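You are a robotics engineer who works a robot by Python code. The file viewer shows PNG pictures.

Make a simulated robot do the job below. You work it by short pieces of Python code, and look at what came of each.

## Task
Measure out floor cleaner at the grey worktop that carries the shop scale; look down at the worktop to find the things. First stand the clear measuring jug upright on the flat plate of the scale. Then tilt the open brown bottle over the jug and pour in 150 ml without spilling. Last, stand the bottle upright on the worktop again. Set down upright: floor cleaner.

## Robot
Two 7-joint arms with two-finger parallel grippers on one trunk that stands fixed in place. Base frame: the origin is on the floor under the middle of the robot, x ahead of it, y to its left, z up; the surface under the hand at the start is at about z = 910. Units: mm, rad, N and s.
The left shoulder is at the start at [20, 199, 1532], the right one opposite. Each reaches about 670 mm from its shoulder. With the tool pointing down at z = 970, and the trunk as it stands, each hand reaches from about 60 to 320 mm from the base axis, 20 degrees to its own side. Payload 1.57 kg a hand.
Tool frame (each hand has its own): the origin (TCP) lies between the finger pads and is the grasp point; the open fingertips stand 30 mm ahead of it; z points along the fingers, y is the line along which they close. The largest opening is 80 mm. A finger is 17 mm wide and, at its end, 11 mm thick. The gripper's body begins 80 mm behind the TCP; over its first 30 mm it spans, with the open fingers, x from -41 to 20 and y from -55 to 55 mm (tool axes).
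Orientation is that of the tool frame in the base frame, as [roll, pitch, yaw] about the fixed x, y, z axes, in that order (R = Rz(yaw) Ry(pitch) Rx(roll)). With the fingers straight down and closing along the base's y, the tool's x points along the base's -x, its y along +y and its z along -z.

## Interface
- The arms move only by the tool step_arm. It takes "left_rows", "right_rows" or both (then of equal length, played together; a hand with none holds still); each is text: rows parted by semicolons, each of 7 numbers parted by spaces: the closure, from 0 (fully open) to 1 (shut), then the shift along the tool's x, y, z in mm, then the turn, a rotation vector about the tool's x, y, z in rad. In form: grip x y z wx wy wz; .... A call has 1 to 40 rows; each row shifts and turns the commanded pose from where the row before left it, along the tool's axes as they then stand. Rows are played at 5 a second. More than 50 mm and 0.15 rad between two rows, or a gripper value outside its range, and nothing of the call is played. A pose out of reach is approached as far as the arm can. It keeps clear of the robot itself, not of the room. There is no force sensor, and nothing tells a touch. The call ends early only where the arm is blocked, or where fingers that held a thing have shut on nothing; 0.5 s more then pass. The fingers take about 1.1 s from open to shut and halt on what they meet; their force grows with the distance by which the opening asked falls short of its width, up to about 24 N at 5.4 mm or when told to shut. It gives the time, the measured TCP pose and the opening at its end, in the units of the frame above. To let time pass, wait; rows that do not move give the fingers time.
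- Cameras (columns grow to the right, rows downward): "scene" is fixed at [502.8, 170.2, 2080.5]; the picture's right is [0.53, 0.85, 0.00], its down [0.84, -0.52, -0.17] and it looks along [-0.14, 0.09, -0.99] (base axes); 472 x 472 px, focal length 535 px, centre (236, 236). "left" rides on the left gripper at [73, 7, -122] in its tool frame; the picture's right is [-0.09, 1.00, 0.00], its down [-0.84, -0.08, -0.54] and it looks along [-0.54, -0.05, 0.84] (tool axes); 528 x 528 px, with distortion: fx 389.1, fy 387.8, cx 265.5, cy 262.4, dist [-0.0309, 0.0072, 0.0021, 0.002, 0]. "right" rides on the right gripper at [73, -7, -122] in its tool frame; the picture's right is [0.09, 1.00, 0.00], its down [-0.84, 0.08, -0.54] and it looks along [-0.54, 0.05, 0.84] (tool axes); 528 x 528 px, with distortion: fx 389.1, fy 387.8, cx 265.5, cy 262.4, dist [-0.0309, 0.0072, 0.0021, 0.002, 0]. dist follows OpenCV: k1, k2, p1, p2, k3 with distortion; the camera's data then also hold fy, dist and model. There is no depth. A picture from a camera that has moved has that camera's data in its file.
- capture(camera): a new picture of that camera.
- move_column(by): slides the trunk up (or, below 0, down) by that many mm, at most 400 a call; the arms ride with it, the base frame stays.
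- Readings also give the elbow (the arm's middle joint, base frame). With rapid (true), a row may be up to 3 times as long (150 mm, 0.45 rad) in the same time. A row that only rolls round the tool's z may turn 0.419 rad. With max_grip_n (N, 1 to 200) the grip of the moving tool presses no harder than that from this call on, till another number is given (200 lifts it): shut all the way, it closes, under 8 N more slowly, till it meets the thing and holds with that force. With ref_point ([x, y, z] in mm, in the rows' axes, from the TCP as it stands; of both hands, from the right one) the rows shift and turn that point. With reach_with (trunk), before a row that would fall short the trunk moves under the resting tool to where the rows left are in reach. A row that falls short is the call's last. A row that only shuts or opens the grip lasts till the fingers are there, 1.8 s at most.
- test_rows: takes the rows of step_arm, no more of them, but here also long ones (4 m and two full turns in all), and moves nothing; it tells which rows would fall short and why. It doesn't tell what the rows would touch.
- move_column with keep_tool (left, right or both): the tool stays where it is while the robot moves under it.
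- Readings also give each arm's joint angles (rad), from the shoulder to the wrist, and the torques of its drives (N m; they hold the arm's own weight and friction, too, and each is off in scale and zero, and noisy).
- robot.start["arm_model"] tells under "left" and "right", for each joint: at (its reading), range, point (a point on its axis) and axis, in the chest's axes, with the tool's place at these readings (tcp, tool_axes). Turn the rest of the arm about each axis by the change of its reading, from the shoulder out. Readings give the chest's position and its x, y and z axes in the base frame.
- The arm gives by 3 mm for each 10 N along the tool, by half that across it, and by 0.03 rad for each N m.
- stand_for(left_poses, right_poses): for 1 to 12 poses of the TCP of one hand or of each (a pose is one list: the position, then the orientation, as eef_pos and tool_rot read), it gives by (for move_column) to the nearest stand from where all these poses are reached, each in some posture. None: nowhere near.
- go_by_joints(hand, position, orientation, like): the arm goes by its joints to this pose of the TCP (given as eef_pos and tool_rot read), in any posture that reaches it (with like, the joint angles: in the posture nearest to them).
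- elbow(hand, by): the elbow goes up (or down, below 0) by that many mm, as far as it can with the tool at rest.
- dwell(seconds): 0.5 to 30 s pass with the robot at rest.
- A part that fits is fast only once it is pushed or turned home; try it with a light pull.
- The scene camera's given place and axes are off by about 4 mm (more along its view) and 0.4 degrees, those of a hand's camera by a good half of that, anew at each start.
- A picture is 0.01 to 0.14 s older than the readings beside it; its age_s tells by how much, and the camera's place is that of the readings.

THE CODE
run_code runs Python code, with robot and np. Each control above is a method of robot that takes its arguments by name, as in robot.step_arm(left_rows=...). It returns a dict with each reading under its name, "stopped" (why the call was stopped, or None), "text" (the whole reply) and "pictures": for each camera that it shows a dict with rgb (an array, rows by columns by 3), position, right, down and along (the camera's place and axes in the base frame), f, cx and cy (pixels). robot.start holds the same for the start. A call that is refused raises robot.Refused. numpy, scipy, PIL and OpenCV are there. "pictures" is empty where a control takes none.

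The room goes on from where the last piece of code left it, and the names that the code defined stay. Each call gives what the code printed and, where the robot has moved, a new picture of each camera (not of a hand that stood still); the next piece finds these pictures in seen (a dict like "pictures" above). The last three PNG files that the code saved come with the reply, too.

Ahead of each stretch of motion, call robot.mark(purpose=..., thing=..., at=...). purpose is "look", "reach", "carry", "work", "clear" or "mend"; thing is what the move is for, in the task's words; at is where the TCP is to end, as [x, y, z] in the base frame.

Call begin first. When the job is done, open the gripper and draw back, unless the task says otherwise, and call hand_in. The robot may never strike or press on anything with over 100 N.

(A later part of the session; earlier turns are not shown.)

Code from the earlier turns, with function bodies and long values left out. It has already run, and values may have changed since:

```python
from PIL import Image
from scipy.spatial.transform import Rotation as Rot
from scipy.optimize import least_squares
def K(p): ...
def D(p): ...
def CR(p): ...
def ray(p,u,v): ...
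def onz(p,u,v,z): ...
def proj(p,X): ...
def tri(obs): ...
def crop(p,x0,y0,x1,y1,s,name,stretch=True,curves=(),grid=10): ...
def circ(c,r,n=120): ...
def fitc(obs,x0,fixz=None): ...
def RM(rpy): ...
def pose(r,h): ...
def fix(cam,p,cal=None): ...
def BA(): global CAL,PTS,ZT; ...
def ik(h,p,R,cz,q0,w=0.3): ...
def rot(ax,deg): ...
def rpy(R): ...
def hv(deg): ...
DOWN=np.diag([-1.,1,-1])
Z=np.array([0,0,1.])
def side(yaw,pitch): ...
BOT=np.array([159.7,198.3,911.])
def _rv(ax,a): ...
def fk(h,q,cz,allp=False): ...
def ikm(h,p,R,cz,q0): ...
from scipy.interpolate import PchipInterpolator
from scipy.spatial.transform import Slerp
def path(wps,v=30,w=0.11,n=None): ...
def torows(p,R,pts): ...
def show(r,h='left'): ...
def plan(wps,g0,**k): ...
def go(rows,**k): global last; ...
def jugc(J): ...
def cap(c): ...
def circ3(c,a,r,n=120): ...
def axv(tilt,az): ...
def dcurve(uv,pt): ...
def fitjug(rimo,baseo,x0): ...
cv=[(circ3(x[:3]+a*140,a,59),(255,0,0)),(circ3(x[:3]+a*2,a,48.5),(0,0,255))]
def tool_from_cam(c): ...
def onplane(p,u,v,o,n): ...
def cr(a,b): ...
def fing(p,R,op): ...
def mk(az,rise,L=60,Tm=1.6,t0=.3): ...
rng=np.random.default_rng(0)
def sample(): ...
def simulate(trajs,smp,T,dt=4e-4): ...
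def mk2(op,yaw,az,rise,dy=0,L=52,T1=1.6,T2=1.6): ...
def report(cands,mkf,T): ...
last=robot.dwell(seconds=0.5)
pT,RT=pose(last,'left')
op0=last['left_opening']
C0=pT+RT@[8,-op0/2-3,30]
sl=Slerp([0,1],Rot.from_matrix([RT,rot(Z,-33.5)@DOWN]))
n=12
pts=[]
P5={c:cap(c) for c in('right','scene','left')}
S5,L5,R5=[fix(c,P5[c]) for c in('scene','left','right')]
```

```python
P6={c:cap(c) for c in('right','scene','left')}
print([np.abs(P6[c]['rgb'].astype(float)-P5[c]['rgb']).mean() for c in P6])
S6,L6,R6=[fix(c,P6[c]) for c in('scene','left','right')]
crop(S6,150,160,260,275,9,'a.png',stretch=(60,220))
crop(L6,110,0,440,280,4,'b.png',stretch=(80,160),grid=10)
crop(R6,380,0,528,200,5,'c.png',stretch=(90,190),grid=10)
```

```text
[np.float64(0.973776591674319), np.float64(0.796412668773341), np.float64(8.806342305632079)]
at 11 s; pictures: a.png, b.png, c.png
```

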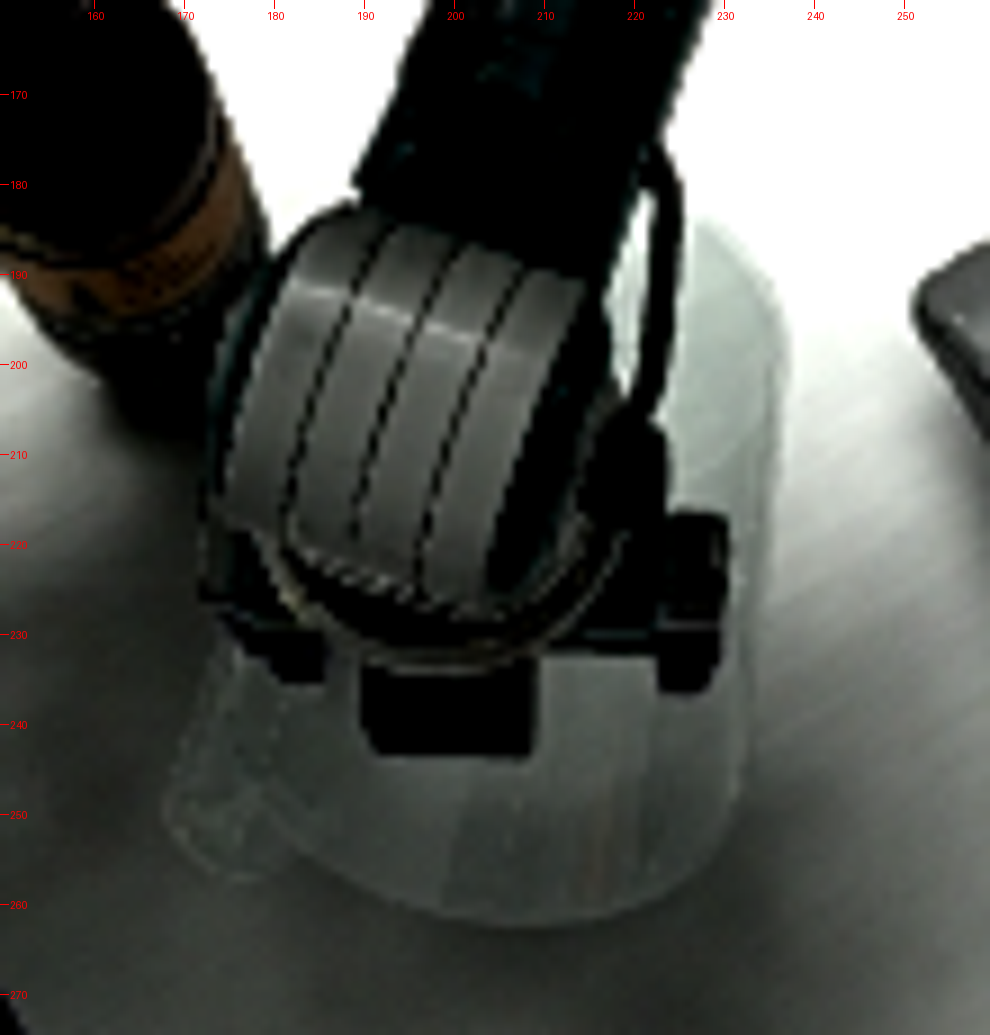

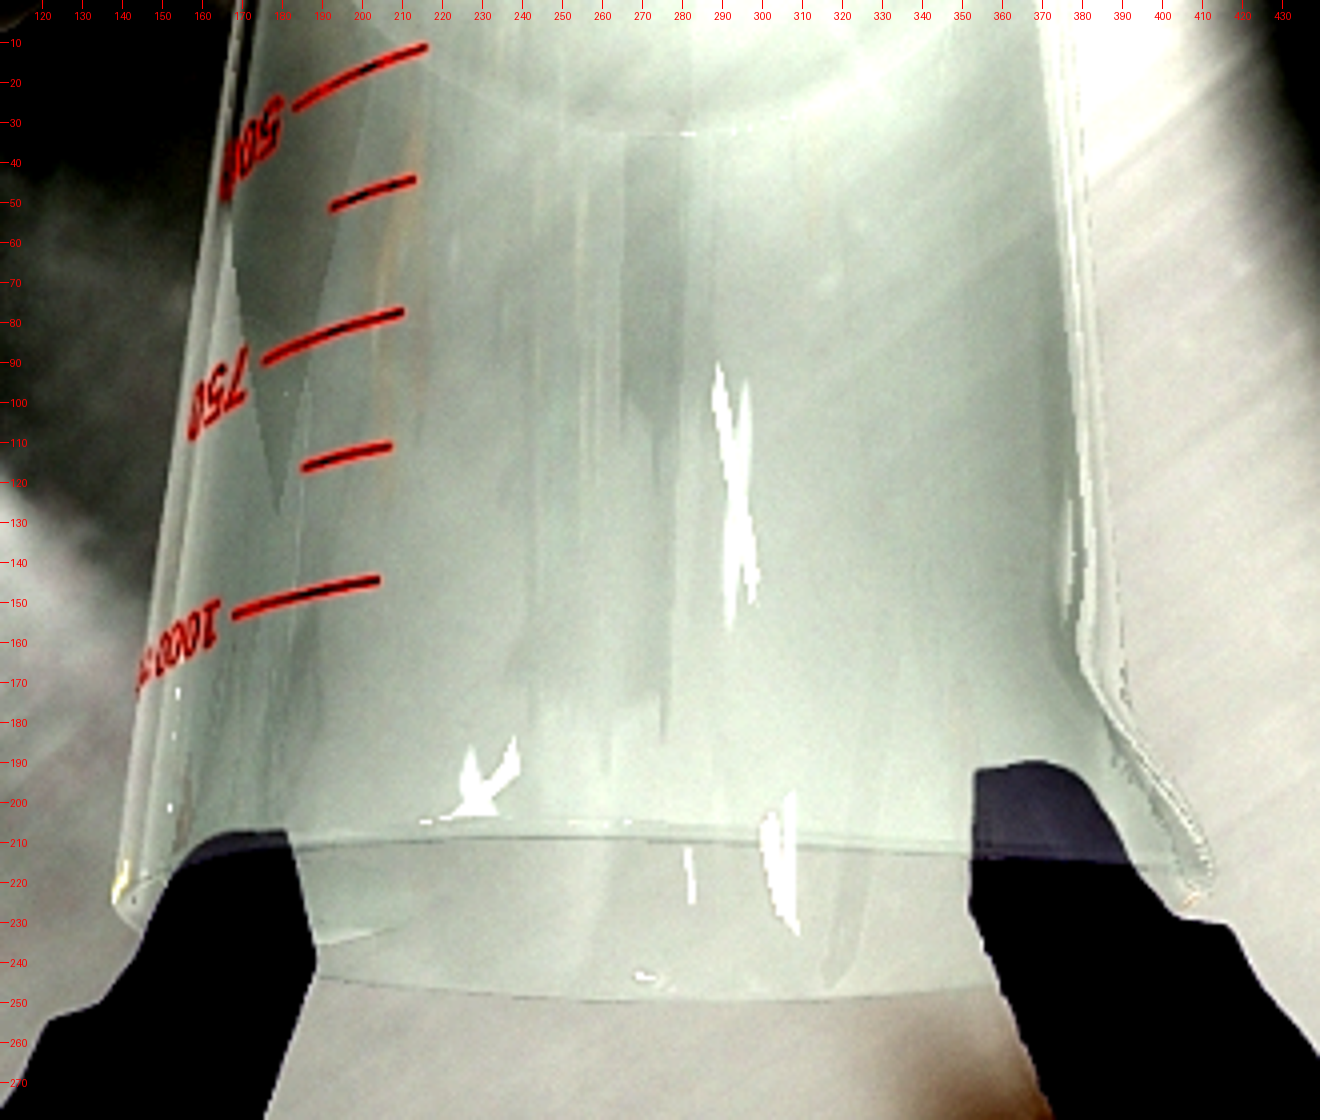

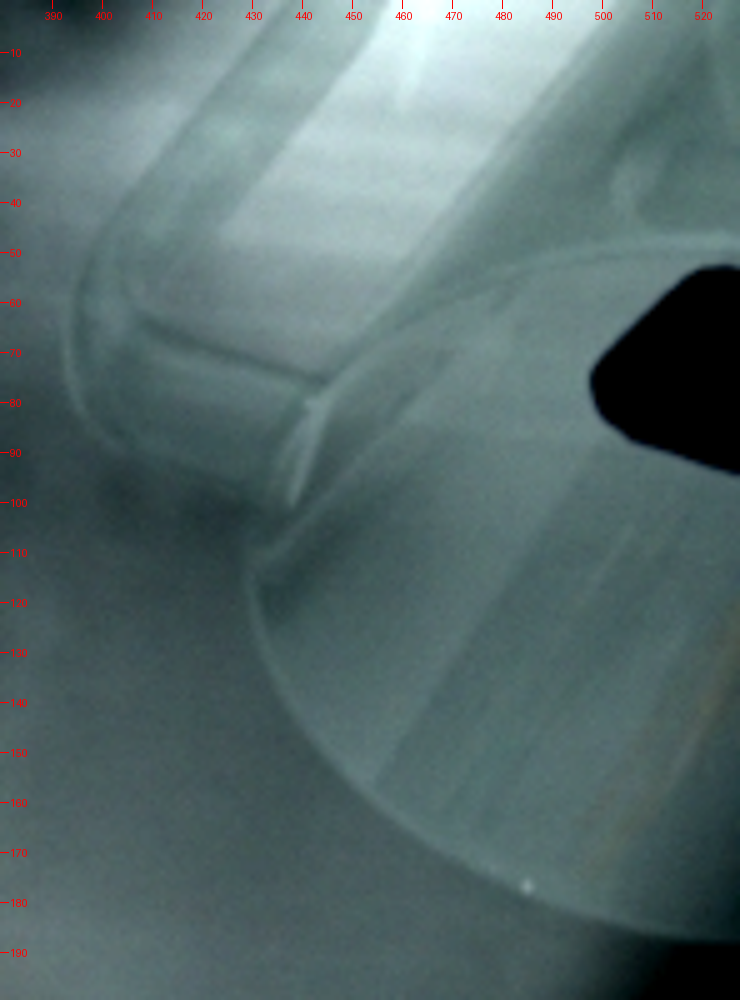

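```python
rimo=[(S6,232.5,243),(S6,225,256),(S6,208,262.5),(S6,192,259),(S6,183,254),
 (L6,137.5,224),(L6,144,232.5),(L6,190,243.8),(L6,270,249.5),(L6,357,245.7),(L6,190,211),(L6,250,208.6),(L6,310,210),
 (R6,429,117),(R6,436,141),(R6,454,158.5),(R6,485,178),(R6,525,188),(R6,445,77),(R6,480,53.5),(R6,520,46.5)]
baseo=[(S6,226,183.3),(S6,234,190),(S6,237.5,198),(L6,275,34),(L6,215,16),(L6,240,28),(L6,320,22),(L6,347,1),(R6,521,5),(R6,525,20)]
x,res=fitjug(rimo,baseo,[240,275,950,52,-40]);print(x.round(1),res);XT2=x.copy()
a=axv(x[3],x[4]);print('rim centre',x[:3]+140*a,'lowest base',circ3(x[:3],a,48.5)[:,2].min(),'rim z',circ3(x[:3]+140*a,a,59)[:,2].min(),circ3(x[:3]+140*a,a,59)[:,2].max())
root=onplane(R6,440,90,x[:3]+a*135,a);d=root-x[:3];eJ=d-(d@a)*a;print('root r',np.linalg.norm(eJ));eJ/=np.linalg.norm(eJ);RJ2=np.stack([eJ,np.cross(a,eJ),a],1);print(RJ2.round(2),'tip z',(x[:3]+RJ2@[92,0,22]).round(1))
pT,RT=pose(last,'left')
for y in(-47,-42,-36,36,42,47):
    for zz in(30,20,10,0):
        q=pT+RT@[8,y,zz]; l=RJ2.T@(q-x[:3]); print(y,zz,'h',l[2].round(1),'r',np.hypot(*l[:2]).round(1),'az',np.degrees(np.arctan2(l[1],l[0])).round())
def jugm(b,R):
    hp=np.array([[r,y,135] for r in range(60,86,4) for y in(-10,10)]+[[92,y,h] for h in range(20,130,6) for y in(-9,9)],float)
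    return [(circ3(b+R[:,2]*140,R[:,2],59),(255,0,0)),(circ3(b+R[:,2]*2,R[:,2],48.5),(0,0,255)),(b+hp@R.T,(255,255,0))]
cv=jugm(x[:3],RJ2)
crop(S6,150,160,260,275,7,'a.png',stretch=(60,220),curves=cv)
crop(L6,110,0,440,280,3,'b.png',stretch=(80,160),grid=10,curves=cv)
crop(R6,380,0,528,200,4,'c.png',stretch=(90,190),grid=10,curves=cv)
```

```text
[239.2 277.6 951.8  53.  -40. ] [1.2 0.9 1.2 1.1 1.4 2.5 0.1 0.1 0.7 1.1 0.7 0.1 0.5 1.1 3.2 1.2 1.8 1.6
 2.7 1.2 0.4 0.6 0.2 1.2 0.1 2.2 1.5 1.4 2.4 1.2 0.4]
rim centre [ 324.84519388  205.66489352 1036.07757183] lowest base 913.1041571768388 rim z 988.9599511776617 1083.195192478842
root r 55.66877116736828
[[-0.18  0.77  0.61]
 [-0.83  0.21 -0.51]
 [-0.52 -0.6   0.6 ]] tip z [235.7 189.7 917. ]
-47 30 h 135.4 r 53.0 az -64.0
-47 20 h 141.4 r 56.7 az -72.0
-47 10 h 147.4 r 61.1 az -78.0
-47 0 h 153.5 r 66.3 az -84.0
-42 30 h 134.9 r 48.6 az -67.0
-42 20 h 141.0 r 52.6 az -75.0
-42 10 h 147.0 r 57.5 az -82.0
-42 0 h 153.0 r 63.0 az -87.0
-36 30 h 134.4 r 43.6 az -71.0
-36 20 h 140.4 r 48.1 az -79.0
-36 10 h 146.4 r 53.4 az -86.0
-36 0 h 152.5 r 59.3 az -92.0
36 30 h 127.9 r 43.2 az 177.0
36 20 h 133.9 r 48.6 az -175.0
36 10 h 139.9 r 54.6 az -169.0
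36 0 h 146.0 r 61.0 az -165.0
42 30 h 127.3 r 48.3 az 173.0
42 20 h 133.4 r 53.2 az -179.0
42 10 h 139.4 r 58.8 az -174.0
42 0 h 145.4 r 64.9 az -169.0
47 30 h 126.9 r 52.6 az 171.0
47 20 h 132.9 r 57.2 az 178.0
47 10 h 138.9 r 62.5 az -177.0
47 0 h 145.0 r 68.3 az -172.0
at 11 s; pictures: a.png, b.png, c.png
```

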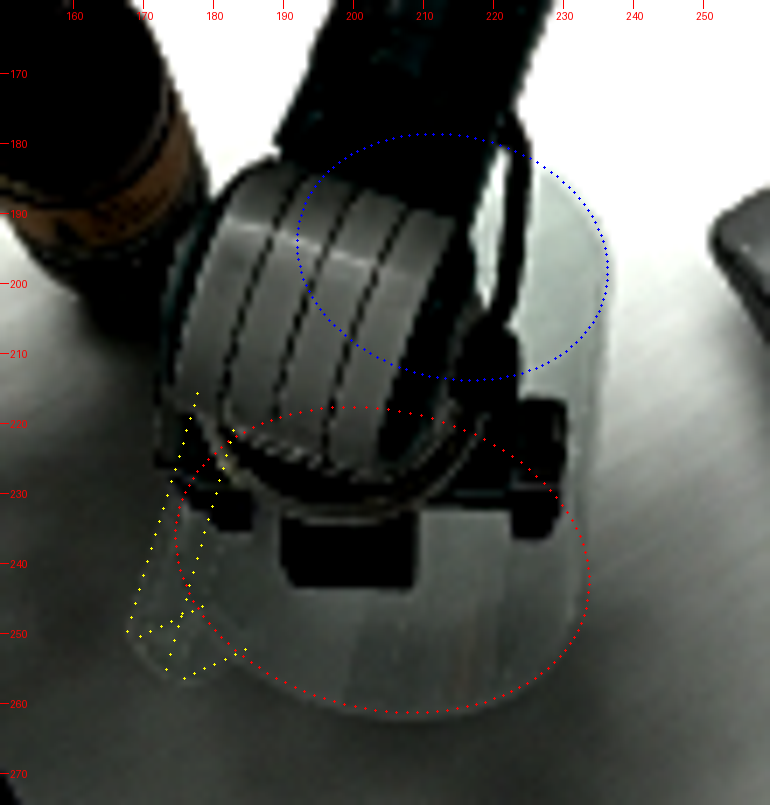

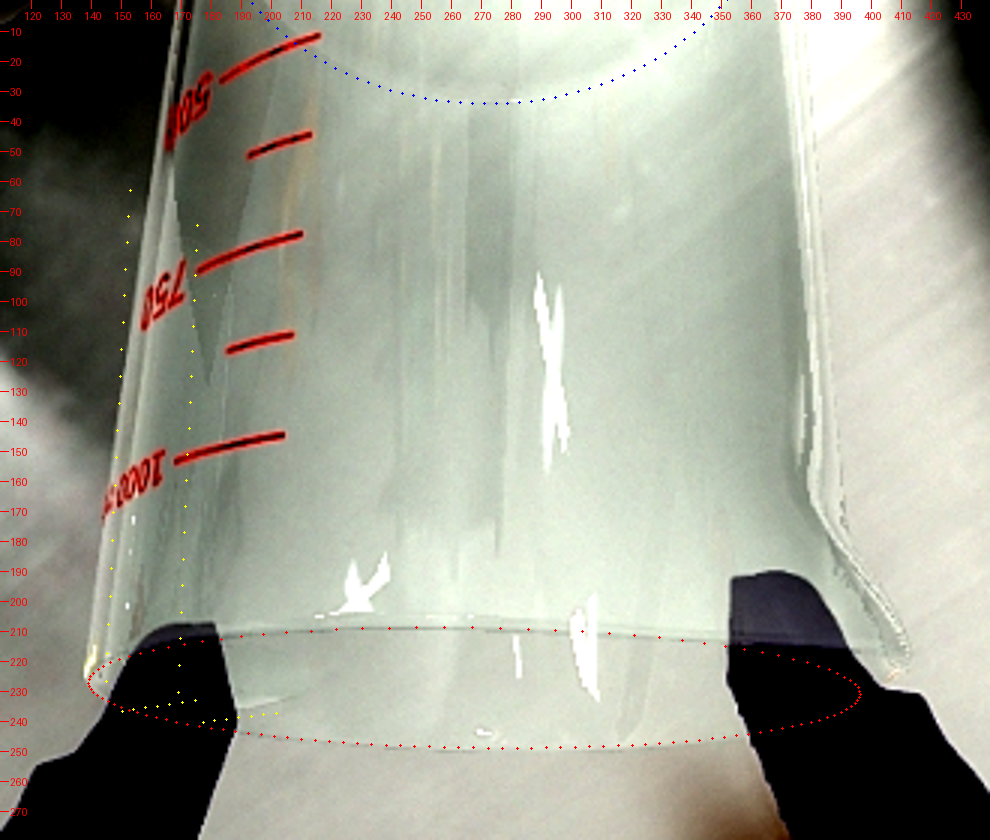

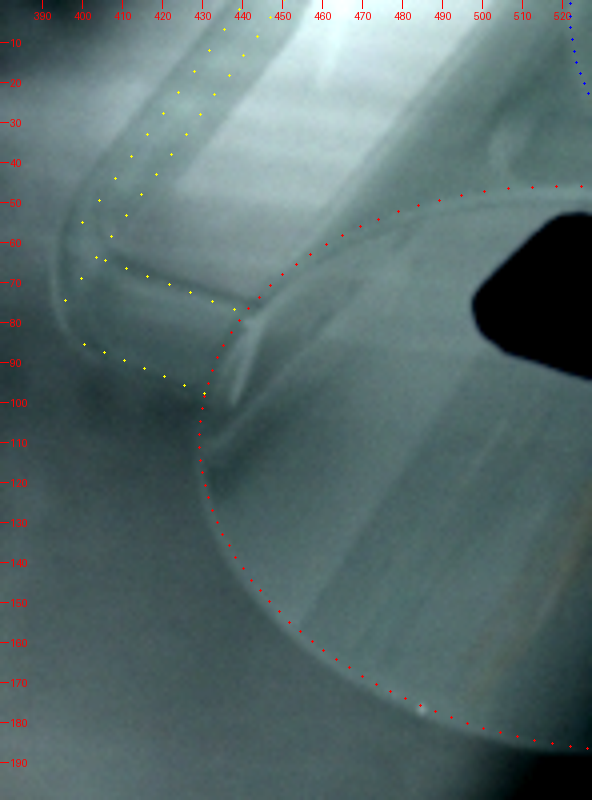

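```python
ZS=np.arange(25,-16,-1.5)
CP=np.array([[[xx,s*5.3,zz,s] for zz in ZS] for s in(-1,1) for xx in(-4.5,4.5)],float)
def fing2(p,R,op):
    q=CP[...,:3].copy(); q[...,1]+=CP[...,3]*op/2; return p+q@R.T
def shell(l):
    rad=np.hypot(l[...,0],l[...,1])+1e-9; h=np.clip(l[...,2],0,.1385); dr=rad-(.047+.075*h); dh=l[...,2]-h; dist=np.hypot(dr,dh)+1e-9
    return .0068-dist,np.stack([l[...,0]/rad*dr/dist,l[...,1]/rad*dr/dist,dh/dist],-1)
def sample2():
    h=rng.uniform(50,72);off=rng.uniform(0,9);mt=rng.uniform(.25,.9);mf=rng.uniform(max(.5,mt),1.3);r0=rng.uniform(47.5,51)
    R=rot(Z,rng.normal(0,1))@RJ2;a=R[:,2];b=XT2[:3].copy();b[2]=911+r0*np.hypot(a[0],a[1])-.1
    f=lambda d:shell((fing2(pT,RT,71.7)-b-np.r_[d,0])@R*1e-3)[0].reshape(2,-1).max(1)*1e3
    b[:2]+=least_squares(f,[0,0]).x
    th=max((911-b[2]-(R@[92,y,0])[2])/a[2] for y in(-5,5))+(0 if rng.random()<.5 else 4)
    return dict(h=h,off=off,mt=mt,mf=mf,r0=r0,R=R,b=b,th=th)
def simulate(trajs,smp,T,dt=4e-4):
    ts=np.arange(0,T+.05,.02); F=np.array([[fing2(*f(t)) for t in ts] for f in trajs])*1e-3
    ti=np.repeat(np.arange(len(trajs)),len(smp)); sm=list(smp)*len(trajs); N=len(sm); g=lambda k:np.array([s[k] for s in sm])
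    com=np.stack([g('off'),0*g('h'),g('h')],1)*1e-3; mut=g('mt')[:,None]; muf=g('mf')[:,None]; m=.1; I=m*.058**2
    B=np.array([np.r_[circ([0,0,0],s['r0'],40),circ([0,0,140],59,8),[[92,5,s['th']],[92,-5,s['th']],[94,9,125],[94,-9,125]]] for s in sm])*1e-3
    B=B-com[:,None]; R=g('R'); X=g('b')*1e-3+(R@com[...,None])[...,0]; V=np.zeros((N,3));W=np.zeros((N,3))
    s1=np.zeros(B.shape);s2=np.zeros((N,4,3));k=4000;c=4.; log=[];mind=np.full(N,1.);fmax=np.zeros(N)
    def force(pen,nrm,v,s,mu):
        vn=(v*nrm).sum(-1);fn=np.where(pen>0,np.maximum(k*pen-c*vn,0),0);vt=v-vn[...,None]*nrm
        s=s+vt*dt;s=s-(s*nrm).sum(-1)[...,None]*nrm;s*=np.minimum(1,mu*fn/(k*np.linalg.norm(s,axis=-1)+1e-12))[...,None]
        ft=-k*s-1.5*vt;ft*=np.minimum(1,mu*fn/(np.linalg.norm(ft,axis=-1)+1e-12))[...,None]
        return fn[...,None]*nrm+ft,s
    ar=np.arange(N)[:,None]
    for i in range(int(T/dt)):
        t=i*dt;j=int(t/.02);fv=((F[:,j+1]-F[:,j])/.02);fp=(F[:,j]+fv*(t-ts[j]))[ti].reshape(N,-1,3);fv=fv[ti].reshape(N,-1,3)
        r=B@R.transpose(0,2,1);f1,s1=force(.911-X[:,None,2]-r[...,2],Z,V[:,None]+cr(W[:,None],r),s1,mut)
        r2=fp-X[:,None];pen,nl=shell(r2@R+com[:,None]);ix=pen.reshape(N,4,-1).argmax(2)+np.arange(4)*len(ZS)
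        r2,pen,nl,fv=r2[ar,ix],pen[ar,ix],nl[ar,ix],fv[ar,ix]
        f2,s2=force(pen,-nl@R.transpose(0,2,1),V[:,None]+cr(W[:,None],r2)-fv,s2,muf)
        V+=dt*((f1.sum(1)+f2.sum(1))/m-9.81*Z);W+=dt*((cr(r,f1).sum(1)+cr(r2,f2).sum(1))/I-0.5*W);X+=dt*V
        R=Rot.from_rotvec(W*dt).as_matrix()@R
        if i%50==0:
            mind=np.minimum(mind,np.linalg.norm((X[:,None]+r)[...,:2]-BOT[:2]*1e-3,axis=-1).min(1)-.031);fmax=np.maximum(fmax,np.linalg.norm(f2.sum(1),axis=1))
            b=(X-(R@com[...,None])[...,0])*1e3
            log.append(np.c_[b,np.degrees(np.arccos(np.clip(R[:,2,2],-1,1))),np.degrees(np.arctan2(R[:,1,2],R[:,0,2])),np.degrees(np.arctan2(R[:,1,0],R[:,0,0]))])
    return np.array(log),mind*1e3,fmax
good=[sample2() for _ in range(16)]
def mk3(az,yaw,rise,low,op):
    sl=Slerp([0,1],Rot.from_matrix([RT,rot(Z,yaw)@DOWN]))
    sp=PchipInterpolator([0,.2,1.0,1.8,2.6,3.8,4.0],[[0,0],[0,0],[17,rise],[33,-low],[55,-low-3],[104,-low-6],[104,-low-6]])
    def f(t):
        s,z=sp(min(t,4));u=np.clip((t-.2)/1.2,0,1);return pT+hv(az)*s+Z*z,sl(u).as_matrix(),71.7+(op-71.7)*np.clip((t-1)/.6,0,1)
    return f
report([(140,-40,4,11,71.7),(140,-40,4,11,76),(140,-40,0,11,76),(130,-40,4,11,76),(147,-36,4,11,76),(140,-40,-4,14,76)],mk3,4.6)
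```

```text
19
(140, -40, 4, 11, 71.7) up 16 fallen 0 of 16 pos [229. 290.] handle [-105.  -94.  -79.] d [ 4. 12. 19.] f 2.0
(140, -40, 4, 11, 76) up 16 fallen 0 of 16 pos [230. 289.] handle [-113.  -96.  -85.] d [-6.  8. 19.] f 3.0
(140, -40, 0, 11, 76) up 16 fallen 0 of 16 pos [230. 289.] handle [-110.  -99.  -85.] d [-4. 12. 15.] f 3.0
(130, -40, 4, 11, 76) up 16 fallen 0 of 16 pos [240. 295.] handle [-102.  -87.  -75.] d [ 8. 23. 29.] f 3.0
(147, -36, 4, 11, 76) up 16 fallen 0 of 16 pos [232. 274.] handle [-128. -105.  -96.] d [-22.  -5.   7.] f 3.0
(140, -40, -4, 14, 76) up 16 fallen 0 of 16 pos [230. 288.] handle [-104.  -97.  -86.] d [-1. 11. 18.] f 3.0
at 11 s; pictures: none, as the robot has not moved
```

```python
f=mk3(135,-40,2,11,71.7)
pts=[(f(t)[0],f(t)[1],0.1) for t in np.arange(.4,3.81,.2)]
rows=torows(pT,RT,pts); t=robot.test_rows(left_rows=rows); print(t['text']); assert 'every row' in t['text']
robot.mark(purpose='mend',thing='clear measuring jug',at=list(map(float,pts[-1][0].round())))
go(rows)
```

```text
every row is in reach
t 14.8 stop None [237.3, 287.8, 1061.8] [3.141, 0.006, 2.447] open 71.7 
 q [0.661, 1.36, -1.073, 2.19, 1.194, -1.347, 0.131] tq [3.93, 4.81, 3.3, 1.1, -0.09, 0.03, -0.02] elbow [74.8, 428.0, 1330.3] chest [-0.2, -0.0, 1380.4]
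at 15 s; pictures: scene, left
```

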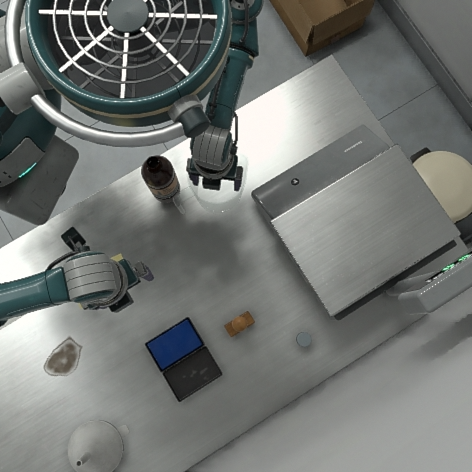

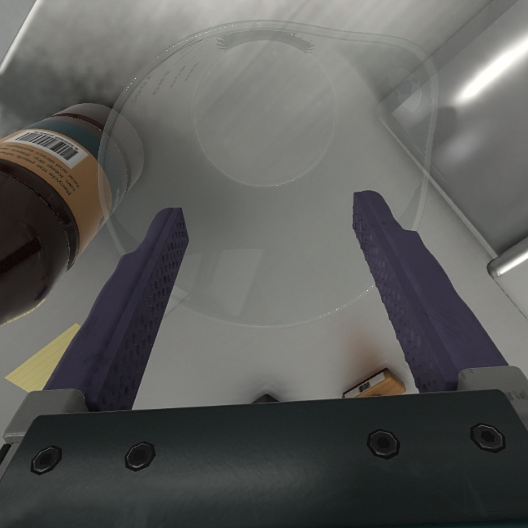

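```python
P7={c:cap(c) for c in('right','scene','left')}
S7,L7,R7=[fix(c,P7[c]) for c in('scene','left','right')]
J2=np.array([234,289,911.])
bc=[(circ(BOT+Z*h,31),(0,255,0)) for h in(5,146)]+[(circ(BOT+Z*202,12,40),(0,255,0))]
crop(S7,135,140,265,225,9,'a.png',stretch=False,curves=jugc(J2)+bc)
crop(L7,0,0,450,340,3,'b.png',stretch=(20,150),grid=20,curves=jugc(J2)+bc)
Image.fromarray(P7['left']['rgb'][90:270,0:150]).resize((900,1080),Image.BICUBIC).rotate(220,Image.BICUBIC).save('c.png')
```

```text
at 15 s; pictures: a.png, b.png, c.png
```

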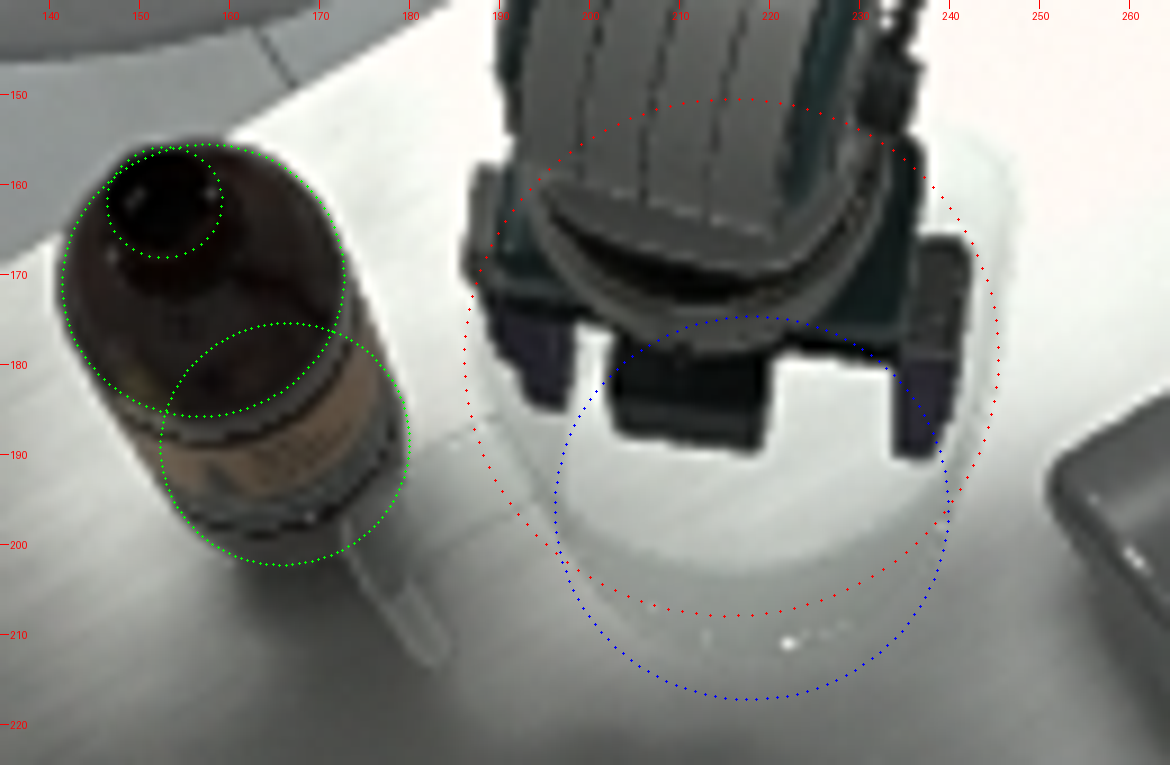

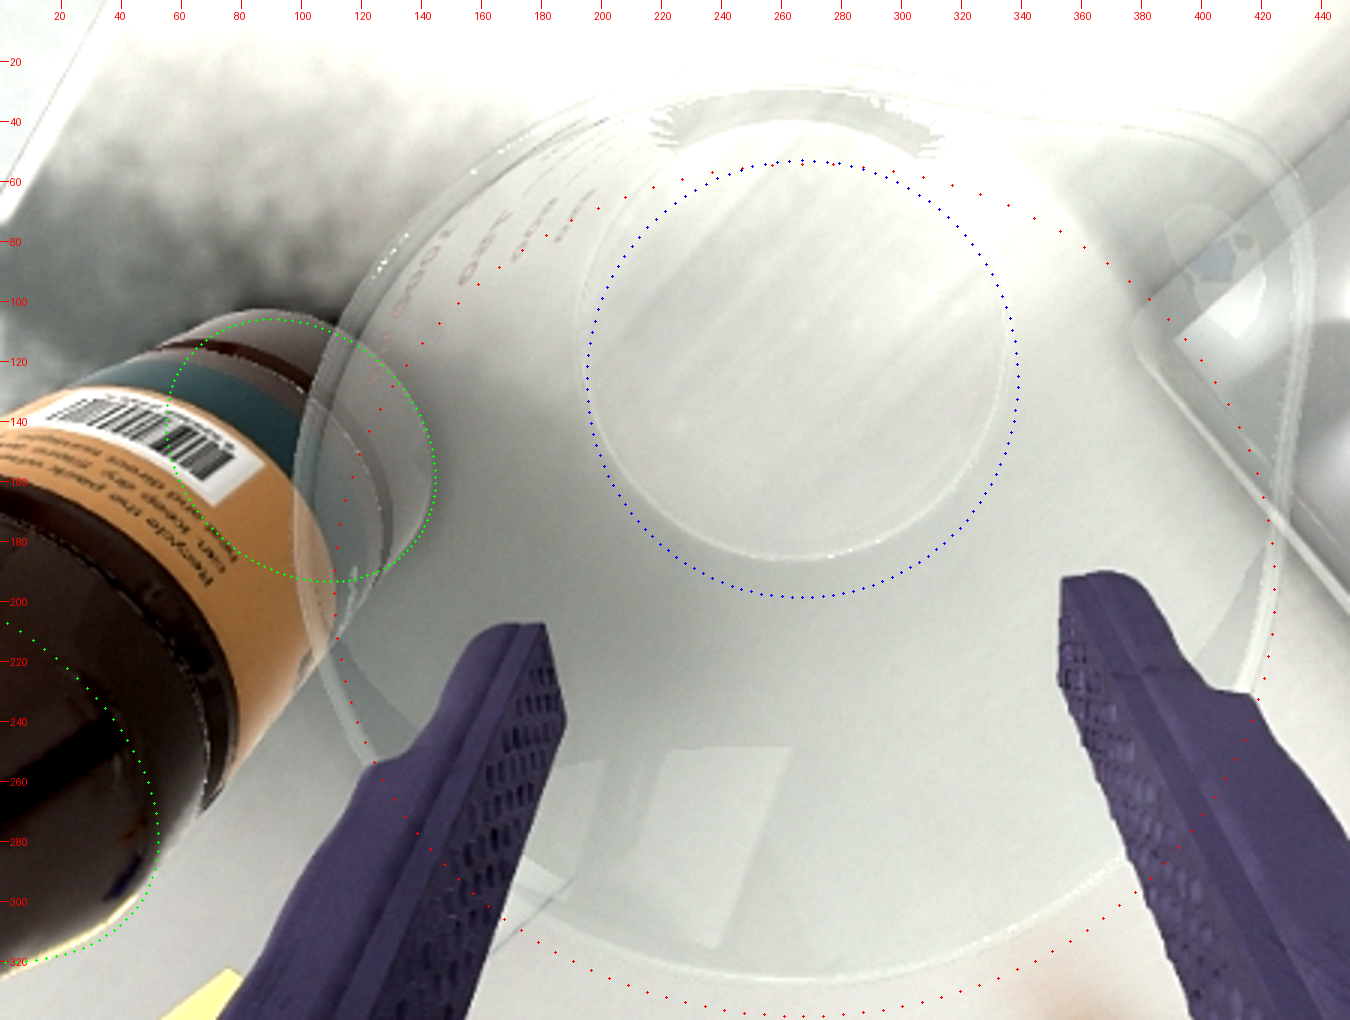

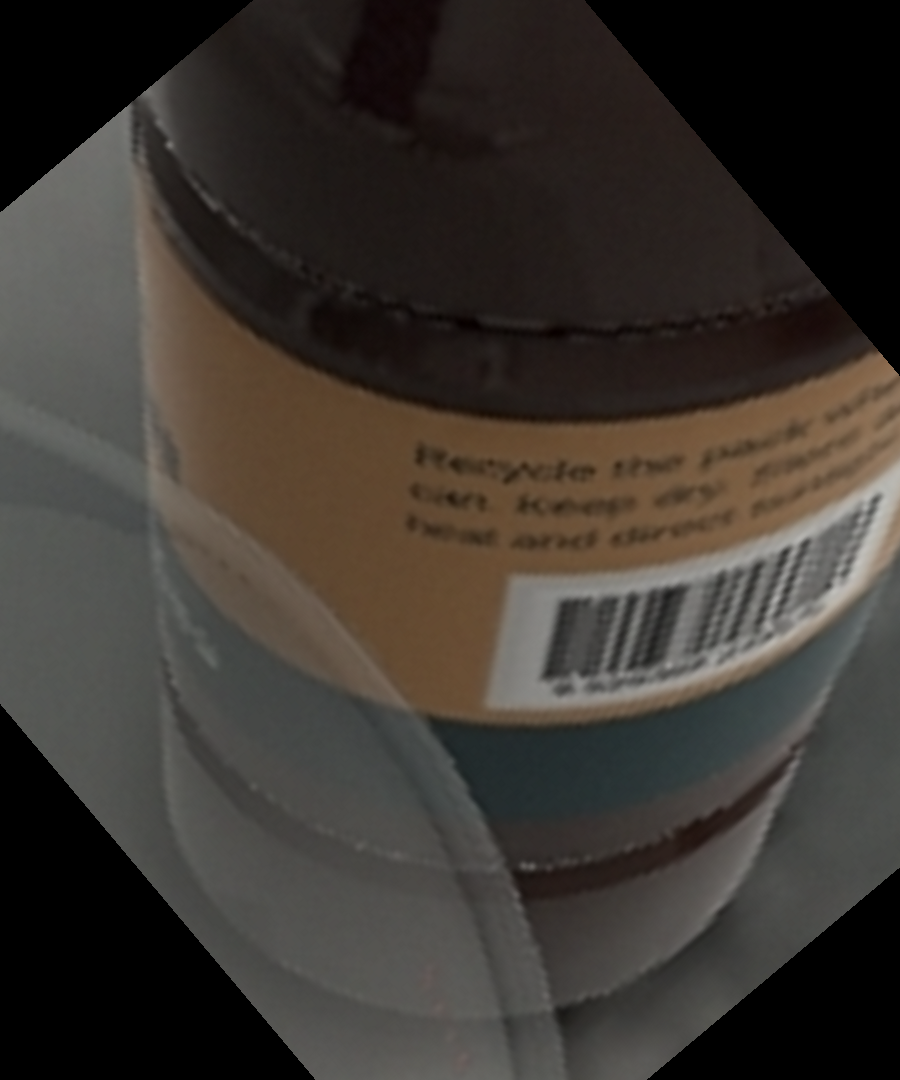

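```python
print(fitc([(L7,97,175),(L7,110,232),(L7,122,93),(L7,165,47),(L7,265,327),(L7,330,313),(L7,200,316),(L7,422,215),(L7,260,20),(S7,214,203.5)],[225,293,1051,59]))
print(fitc([(L7,97,175),(L7,110,232),(L7,122,93),(L7,165,47),(L7,265,327),(L7,330,313),(L7,200,316),(L7,422,215),(L7,260,20)],[225,293,1051,59],fixz=1051))
print(fitc([(L7,191,110),(L7,263,187),(L7,336,112),(L7,263,39.5),(S7,218,213.5)],[225,293,913,49],fixz=913))
print(onz(S7,182.5,212,933))
JUG=np.array([225.3,293.3,911.]); PA=152
Rj=rot(Z,PA-270)@rot([1,0,0],4.0)@DOWN; gj=hv(PA)*56.5+Z*126
p,R=pose(last,'left')
pre=JUG+gj-Rj[:,2]*60
rows=plan([(p+Z*33,R,0.1),((p+pre)/2*[1,1,0]+Z*1104,rot(Z,-80)@DOWN,0.1),(pre,Rj,0.1)],0.1,v=20,w=.12)
t=robot.test_rows(left_rows=rows); print(t['text'],len(rows.split(';')))
print(ik('left',pre,Rj,1380,np.array(last['left_joint angles'])))
```

```text
(array([ 226.3,  293.8, 1052.5,   59.5]), array([ 0.1,  0. , -0.2,  0.3, -0.1, -0.4,  0.2,  0.4, -0.3,  0. ]))
(array([ 226.8,  293.3, 1051. ,   60.2]), array([ 0.1,  0. , -0.3,  0.3, -0.1, -0.4,  0.2,  0.4, -0.3]))
(array([226.5, 293.2, 913. ,  48.5]), array([ 0.3, -0.7,  0.1, -0.2,  0.5]))
[228.6666848  201.67006451 933.        ]
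every row is in reach 17
(array([ 0.59537261,  1.86290476, -1.16271973,  2.46018071,  1.26631586,
       -0.9756731 , -1.31697614]), np.float64(0.0015006097997000048), np.float64(0.05308928779817146))
at 15 s; pictures: scene
```

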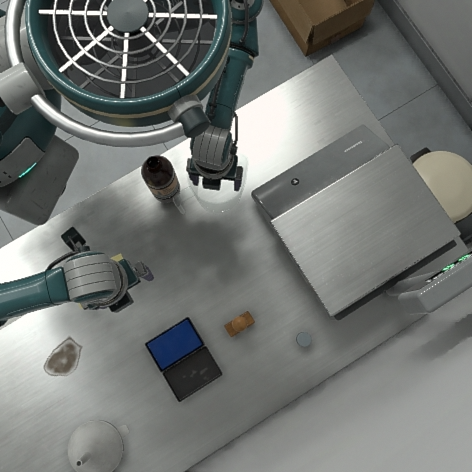

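```python
JUG=np.array([226.5,293.4,911.]); PA=150
Rj=rot(Z,PA-270)@rot([1,0,0],4.0)@DOWN; gj=hv(PA)*57*1.0+Z*127
pre=JUG+gj-Rj[:,2]*56
rows=plan([(p+Z*33,R,0.1),((p+pre)/2*[1,1,0]+Z*1102,rot(Z,-80)@DOWN,0.1),(pre,Rj,0.1)],0.1,v=20,w=.12)
t=robot.test_rows(left_rows=rows); assert 'every row' in t['text'],t['text']
robot.mark(purpose='reach',thing='clear measuring jug',at=list(map(float,(JUG+gj).round())))
go(rows); print(pre)
c=fix('left',cap('left'))
crop(c,100,0,528,360,2,'a.png',stretch=(40,190),curves=jugc(JUG)+[(np.array([JUG+gj]),(0,255,0))],grid=20)
```

```text
t 18.5 stop None [175.1, 324.5, 1095.1] [3.077, 0.002, 1.04] open 71.7 
 q [0.576, 1.852, -1.143, 2.435, 1.283, -0.976, -1.377] tq [2.1, 5.58, 2.76, 0.84, -0.01, 0.07, 0.07] elbow [8.5, 432.3, 1422.9] chest [-0.2, -0.0, 1380.5]
[ 173.7535428   323.85318126 1093.86358681]
at 19 s; pictures: scene, left, a.png
```

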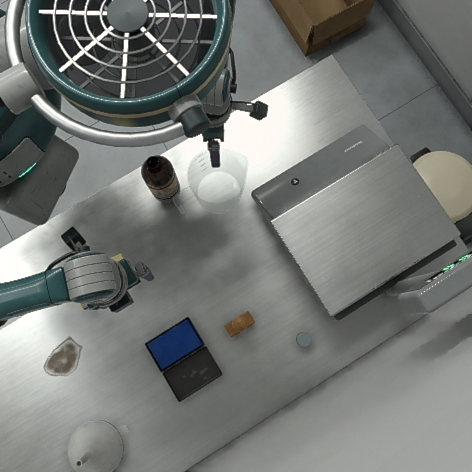

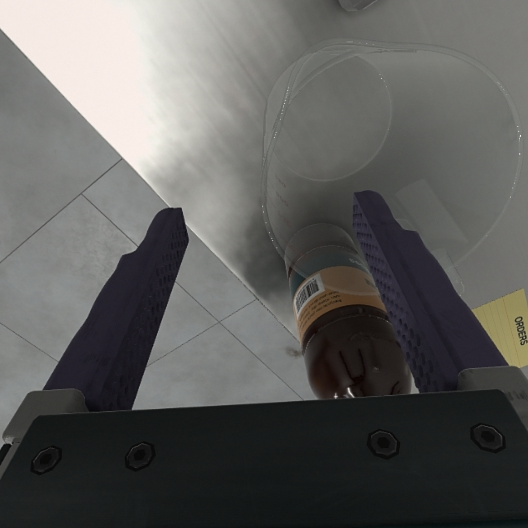

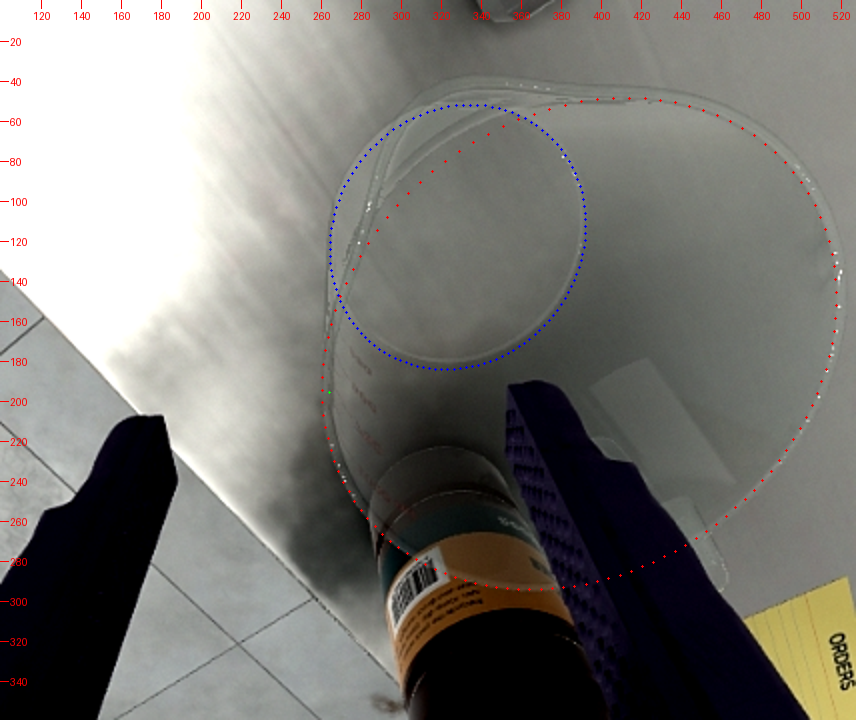

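```python
gp=JUG+gj-hv(PA)*0.7
rows=plan([(gp,Rj,0.1)],0.1,v=8)
go(rows); print(gp)
c=fix('left',cap('left'))
crop(c,100,0,528,400,2,'a.png',stretch=(40,190),curves=jugc(JUG)+[(np.array([JUG+gj]),(0,255,0))],grid=20)
```

```text
t 21.1 stop None [177.9, 321.7, 1037.6] [3.067, -0.004, 1.051] open 71.7 
 q [0.478, 1.669, -1.244, 2.304, 1.035, -0.895, -1.258] tq [2.06, 5.25, 2.45, 1.35, -0.13, 0.07, 0.05] elbow [27.6, 440.1, 1381.0] chest [-0.2, -0.0, 1380.5]
[ 177.74276977  321.55       1038.        ]
at 21 s; pictures: scene, left, a.png
```

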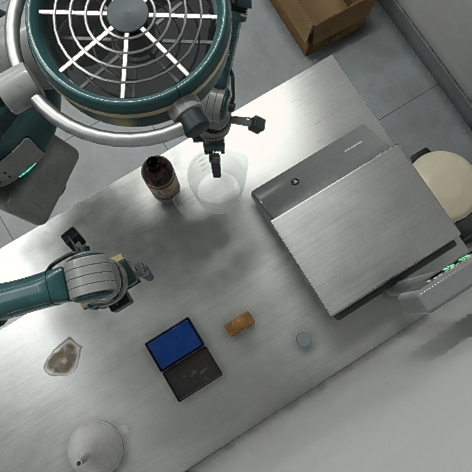

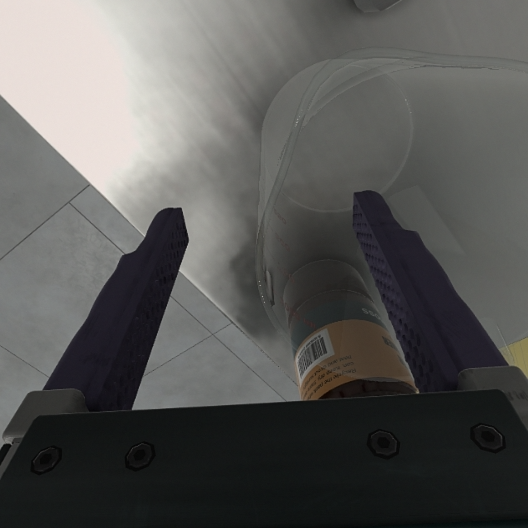

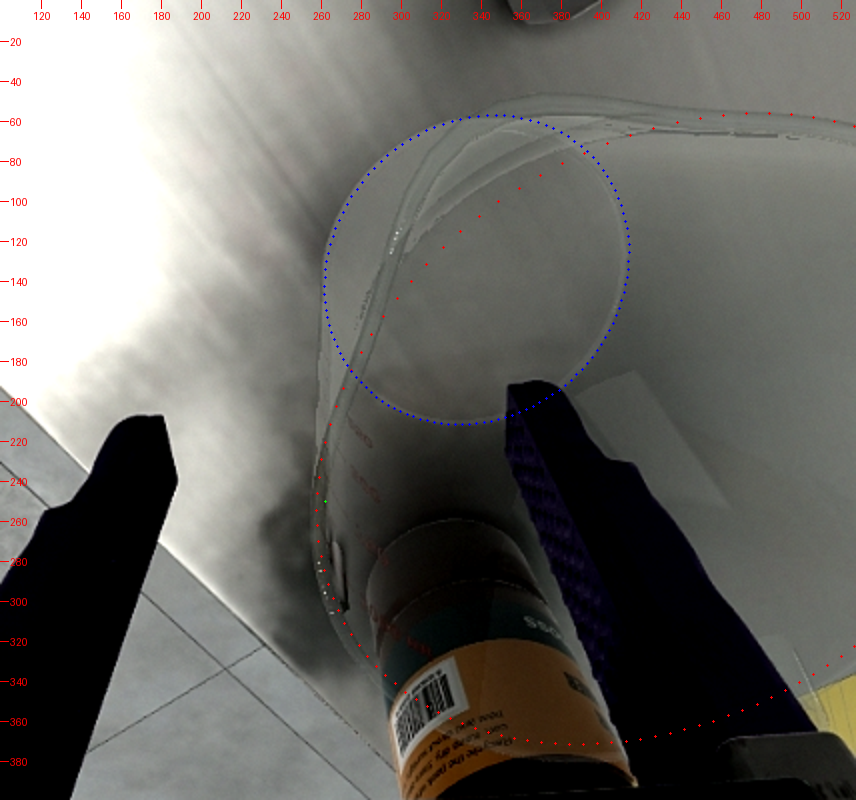

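```python
go('1 0 0 0 0 0 0')
PG=cap('left'); c=fix('left',PG)
crop(c,200,0,528,400,3,'a.png',stretch=(60,170),curves=jugc(JUG),grid=20)
```

```text
t 22.5 stop None [177.7, 321.5, 1037.5] [3.069, -0.004, 1.049] open 3.8 
 q [0.478, 1.667, -1.244, 2.304, 1.035, -0.897, -1.258] tq [2.63, 5.21, 2.75, 0.99, -0.02, -0.03, 0.0] elbow [28.0, 440.5, 1382.2] chest [-0.2, -0.0, 1380.5]
at 23 s; pictures: scene, left, a.png
```

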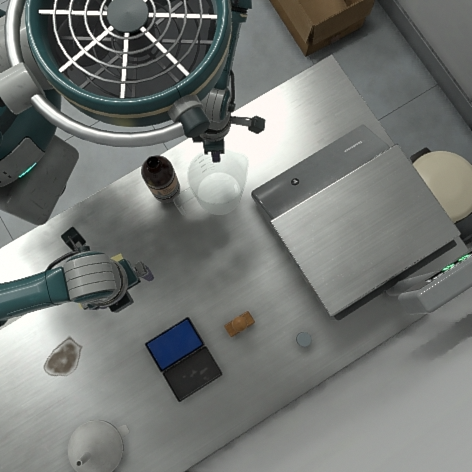

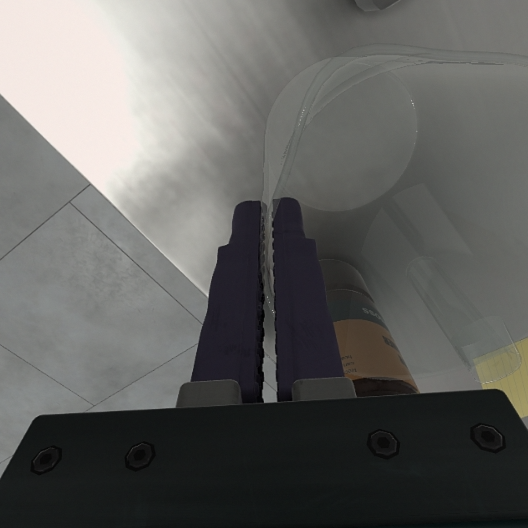

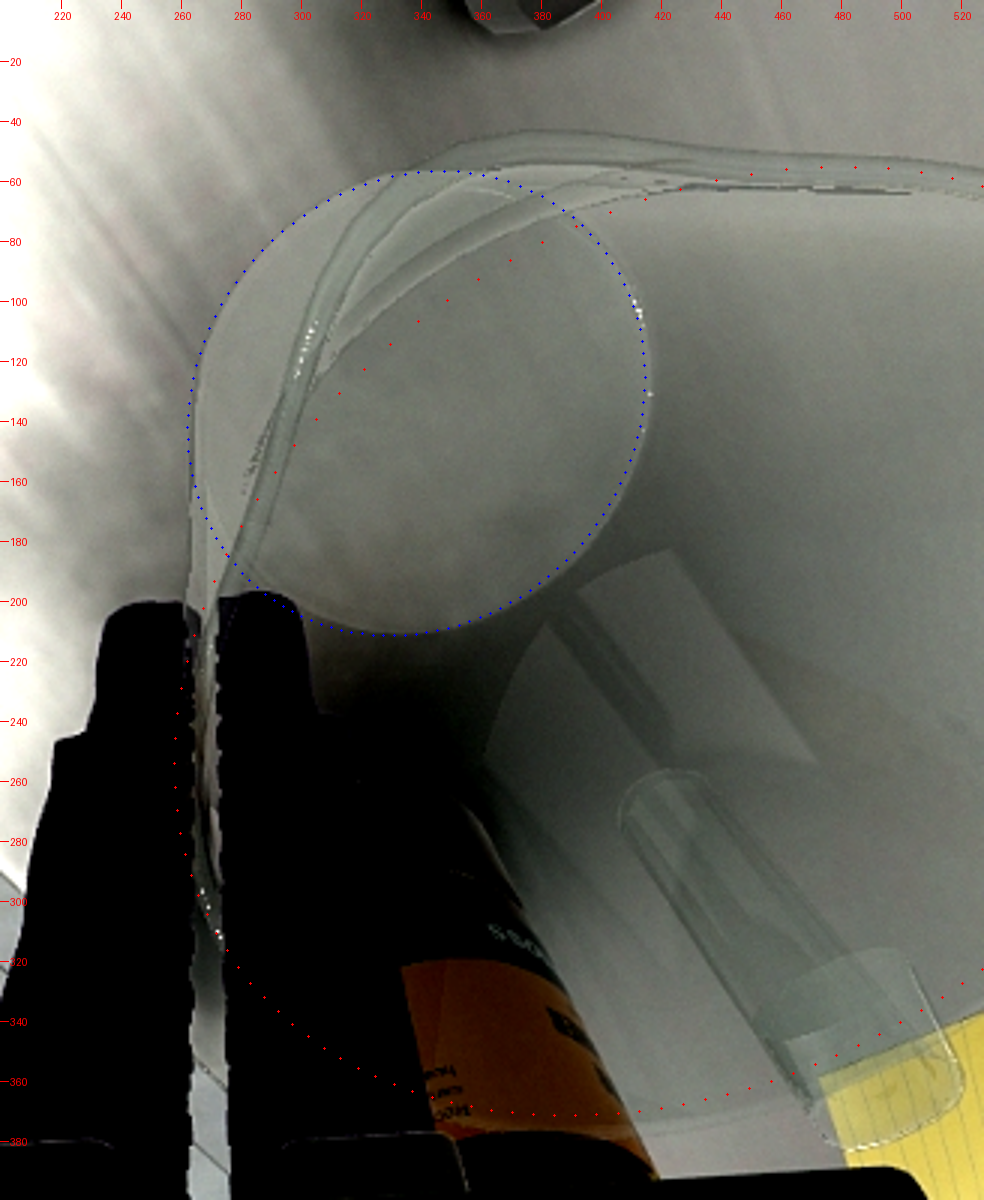

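```python
p,R=pose(last,'left'); JUGg=np.array([228,293,911.]); jl=R.T@(JUGg-p); Rg=R.copy(); pg=p.copy()
JDEST=np.array([433,428,1011.5]); Rd=rot(Z,35)@R; pd=JDEST-Rd@jl; print(pd)
wps=[(p+[5,0,45],R,1),(p+[30,8,112],R,1),(p+[110,50,132],rot(Z,17)@R,1),(pd+[-10,-5,24],Rd,1),(pd+Z*12,Rd,1)]
rows=plan(wps,1,v=24,w=.1)
t=robot.test_rows(left_rows=rows); assert 'every row' in t['text'],t['text']
robot.mark(purpose='carry',thing='clear measuring jug',at=list(map(float,pd.round())))
go(rows)
P8={c:cap(c) for c in('right','scene','left')}
S8,L8,R8=[fix(c,P8[c]) for c in('scene','left','right')]
p,R=pose(last,'left'); Jn=p+R@jl; print('jug',Jn)
def line(a,b,n=60): return np.linspace(a,b,n)
pl=[(np.r_[line([357,342.5,1011.5],[581,341.5,1011.5]),line([357,342.5,1011.5],[358,654,1011.5]),line([581,341.5,1011.5],[581,654,1011.5])],(0,255,0))]
crop(L8,0,0,528,400,2,'a.png',stretch=(60,200),curves=jugc(Jn)+pl,grid=20)
```

```text
[ 375.44972374  422.49493851 1138.        ]
t 26.3 stop None [376.8, 422.8, 1150.3] [3.076, -0.004, 1.665] open 3.8 
 q [1.047, 1.068, -0.819, 1.203, 1.225, -1.674, -1.466] tq [7.6, 3.87, 3.97, 1.46, -0.03, 0.25, -0.01] elbow [143.5, 402.8, 1329.3] chest [0.8, -0.0, 1381.5]
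jug [ 433.43811964  428.5186669  1023.39842297]
at 26 s; pictures: scene, left, a.png
```

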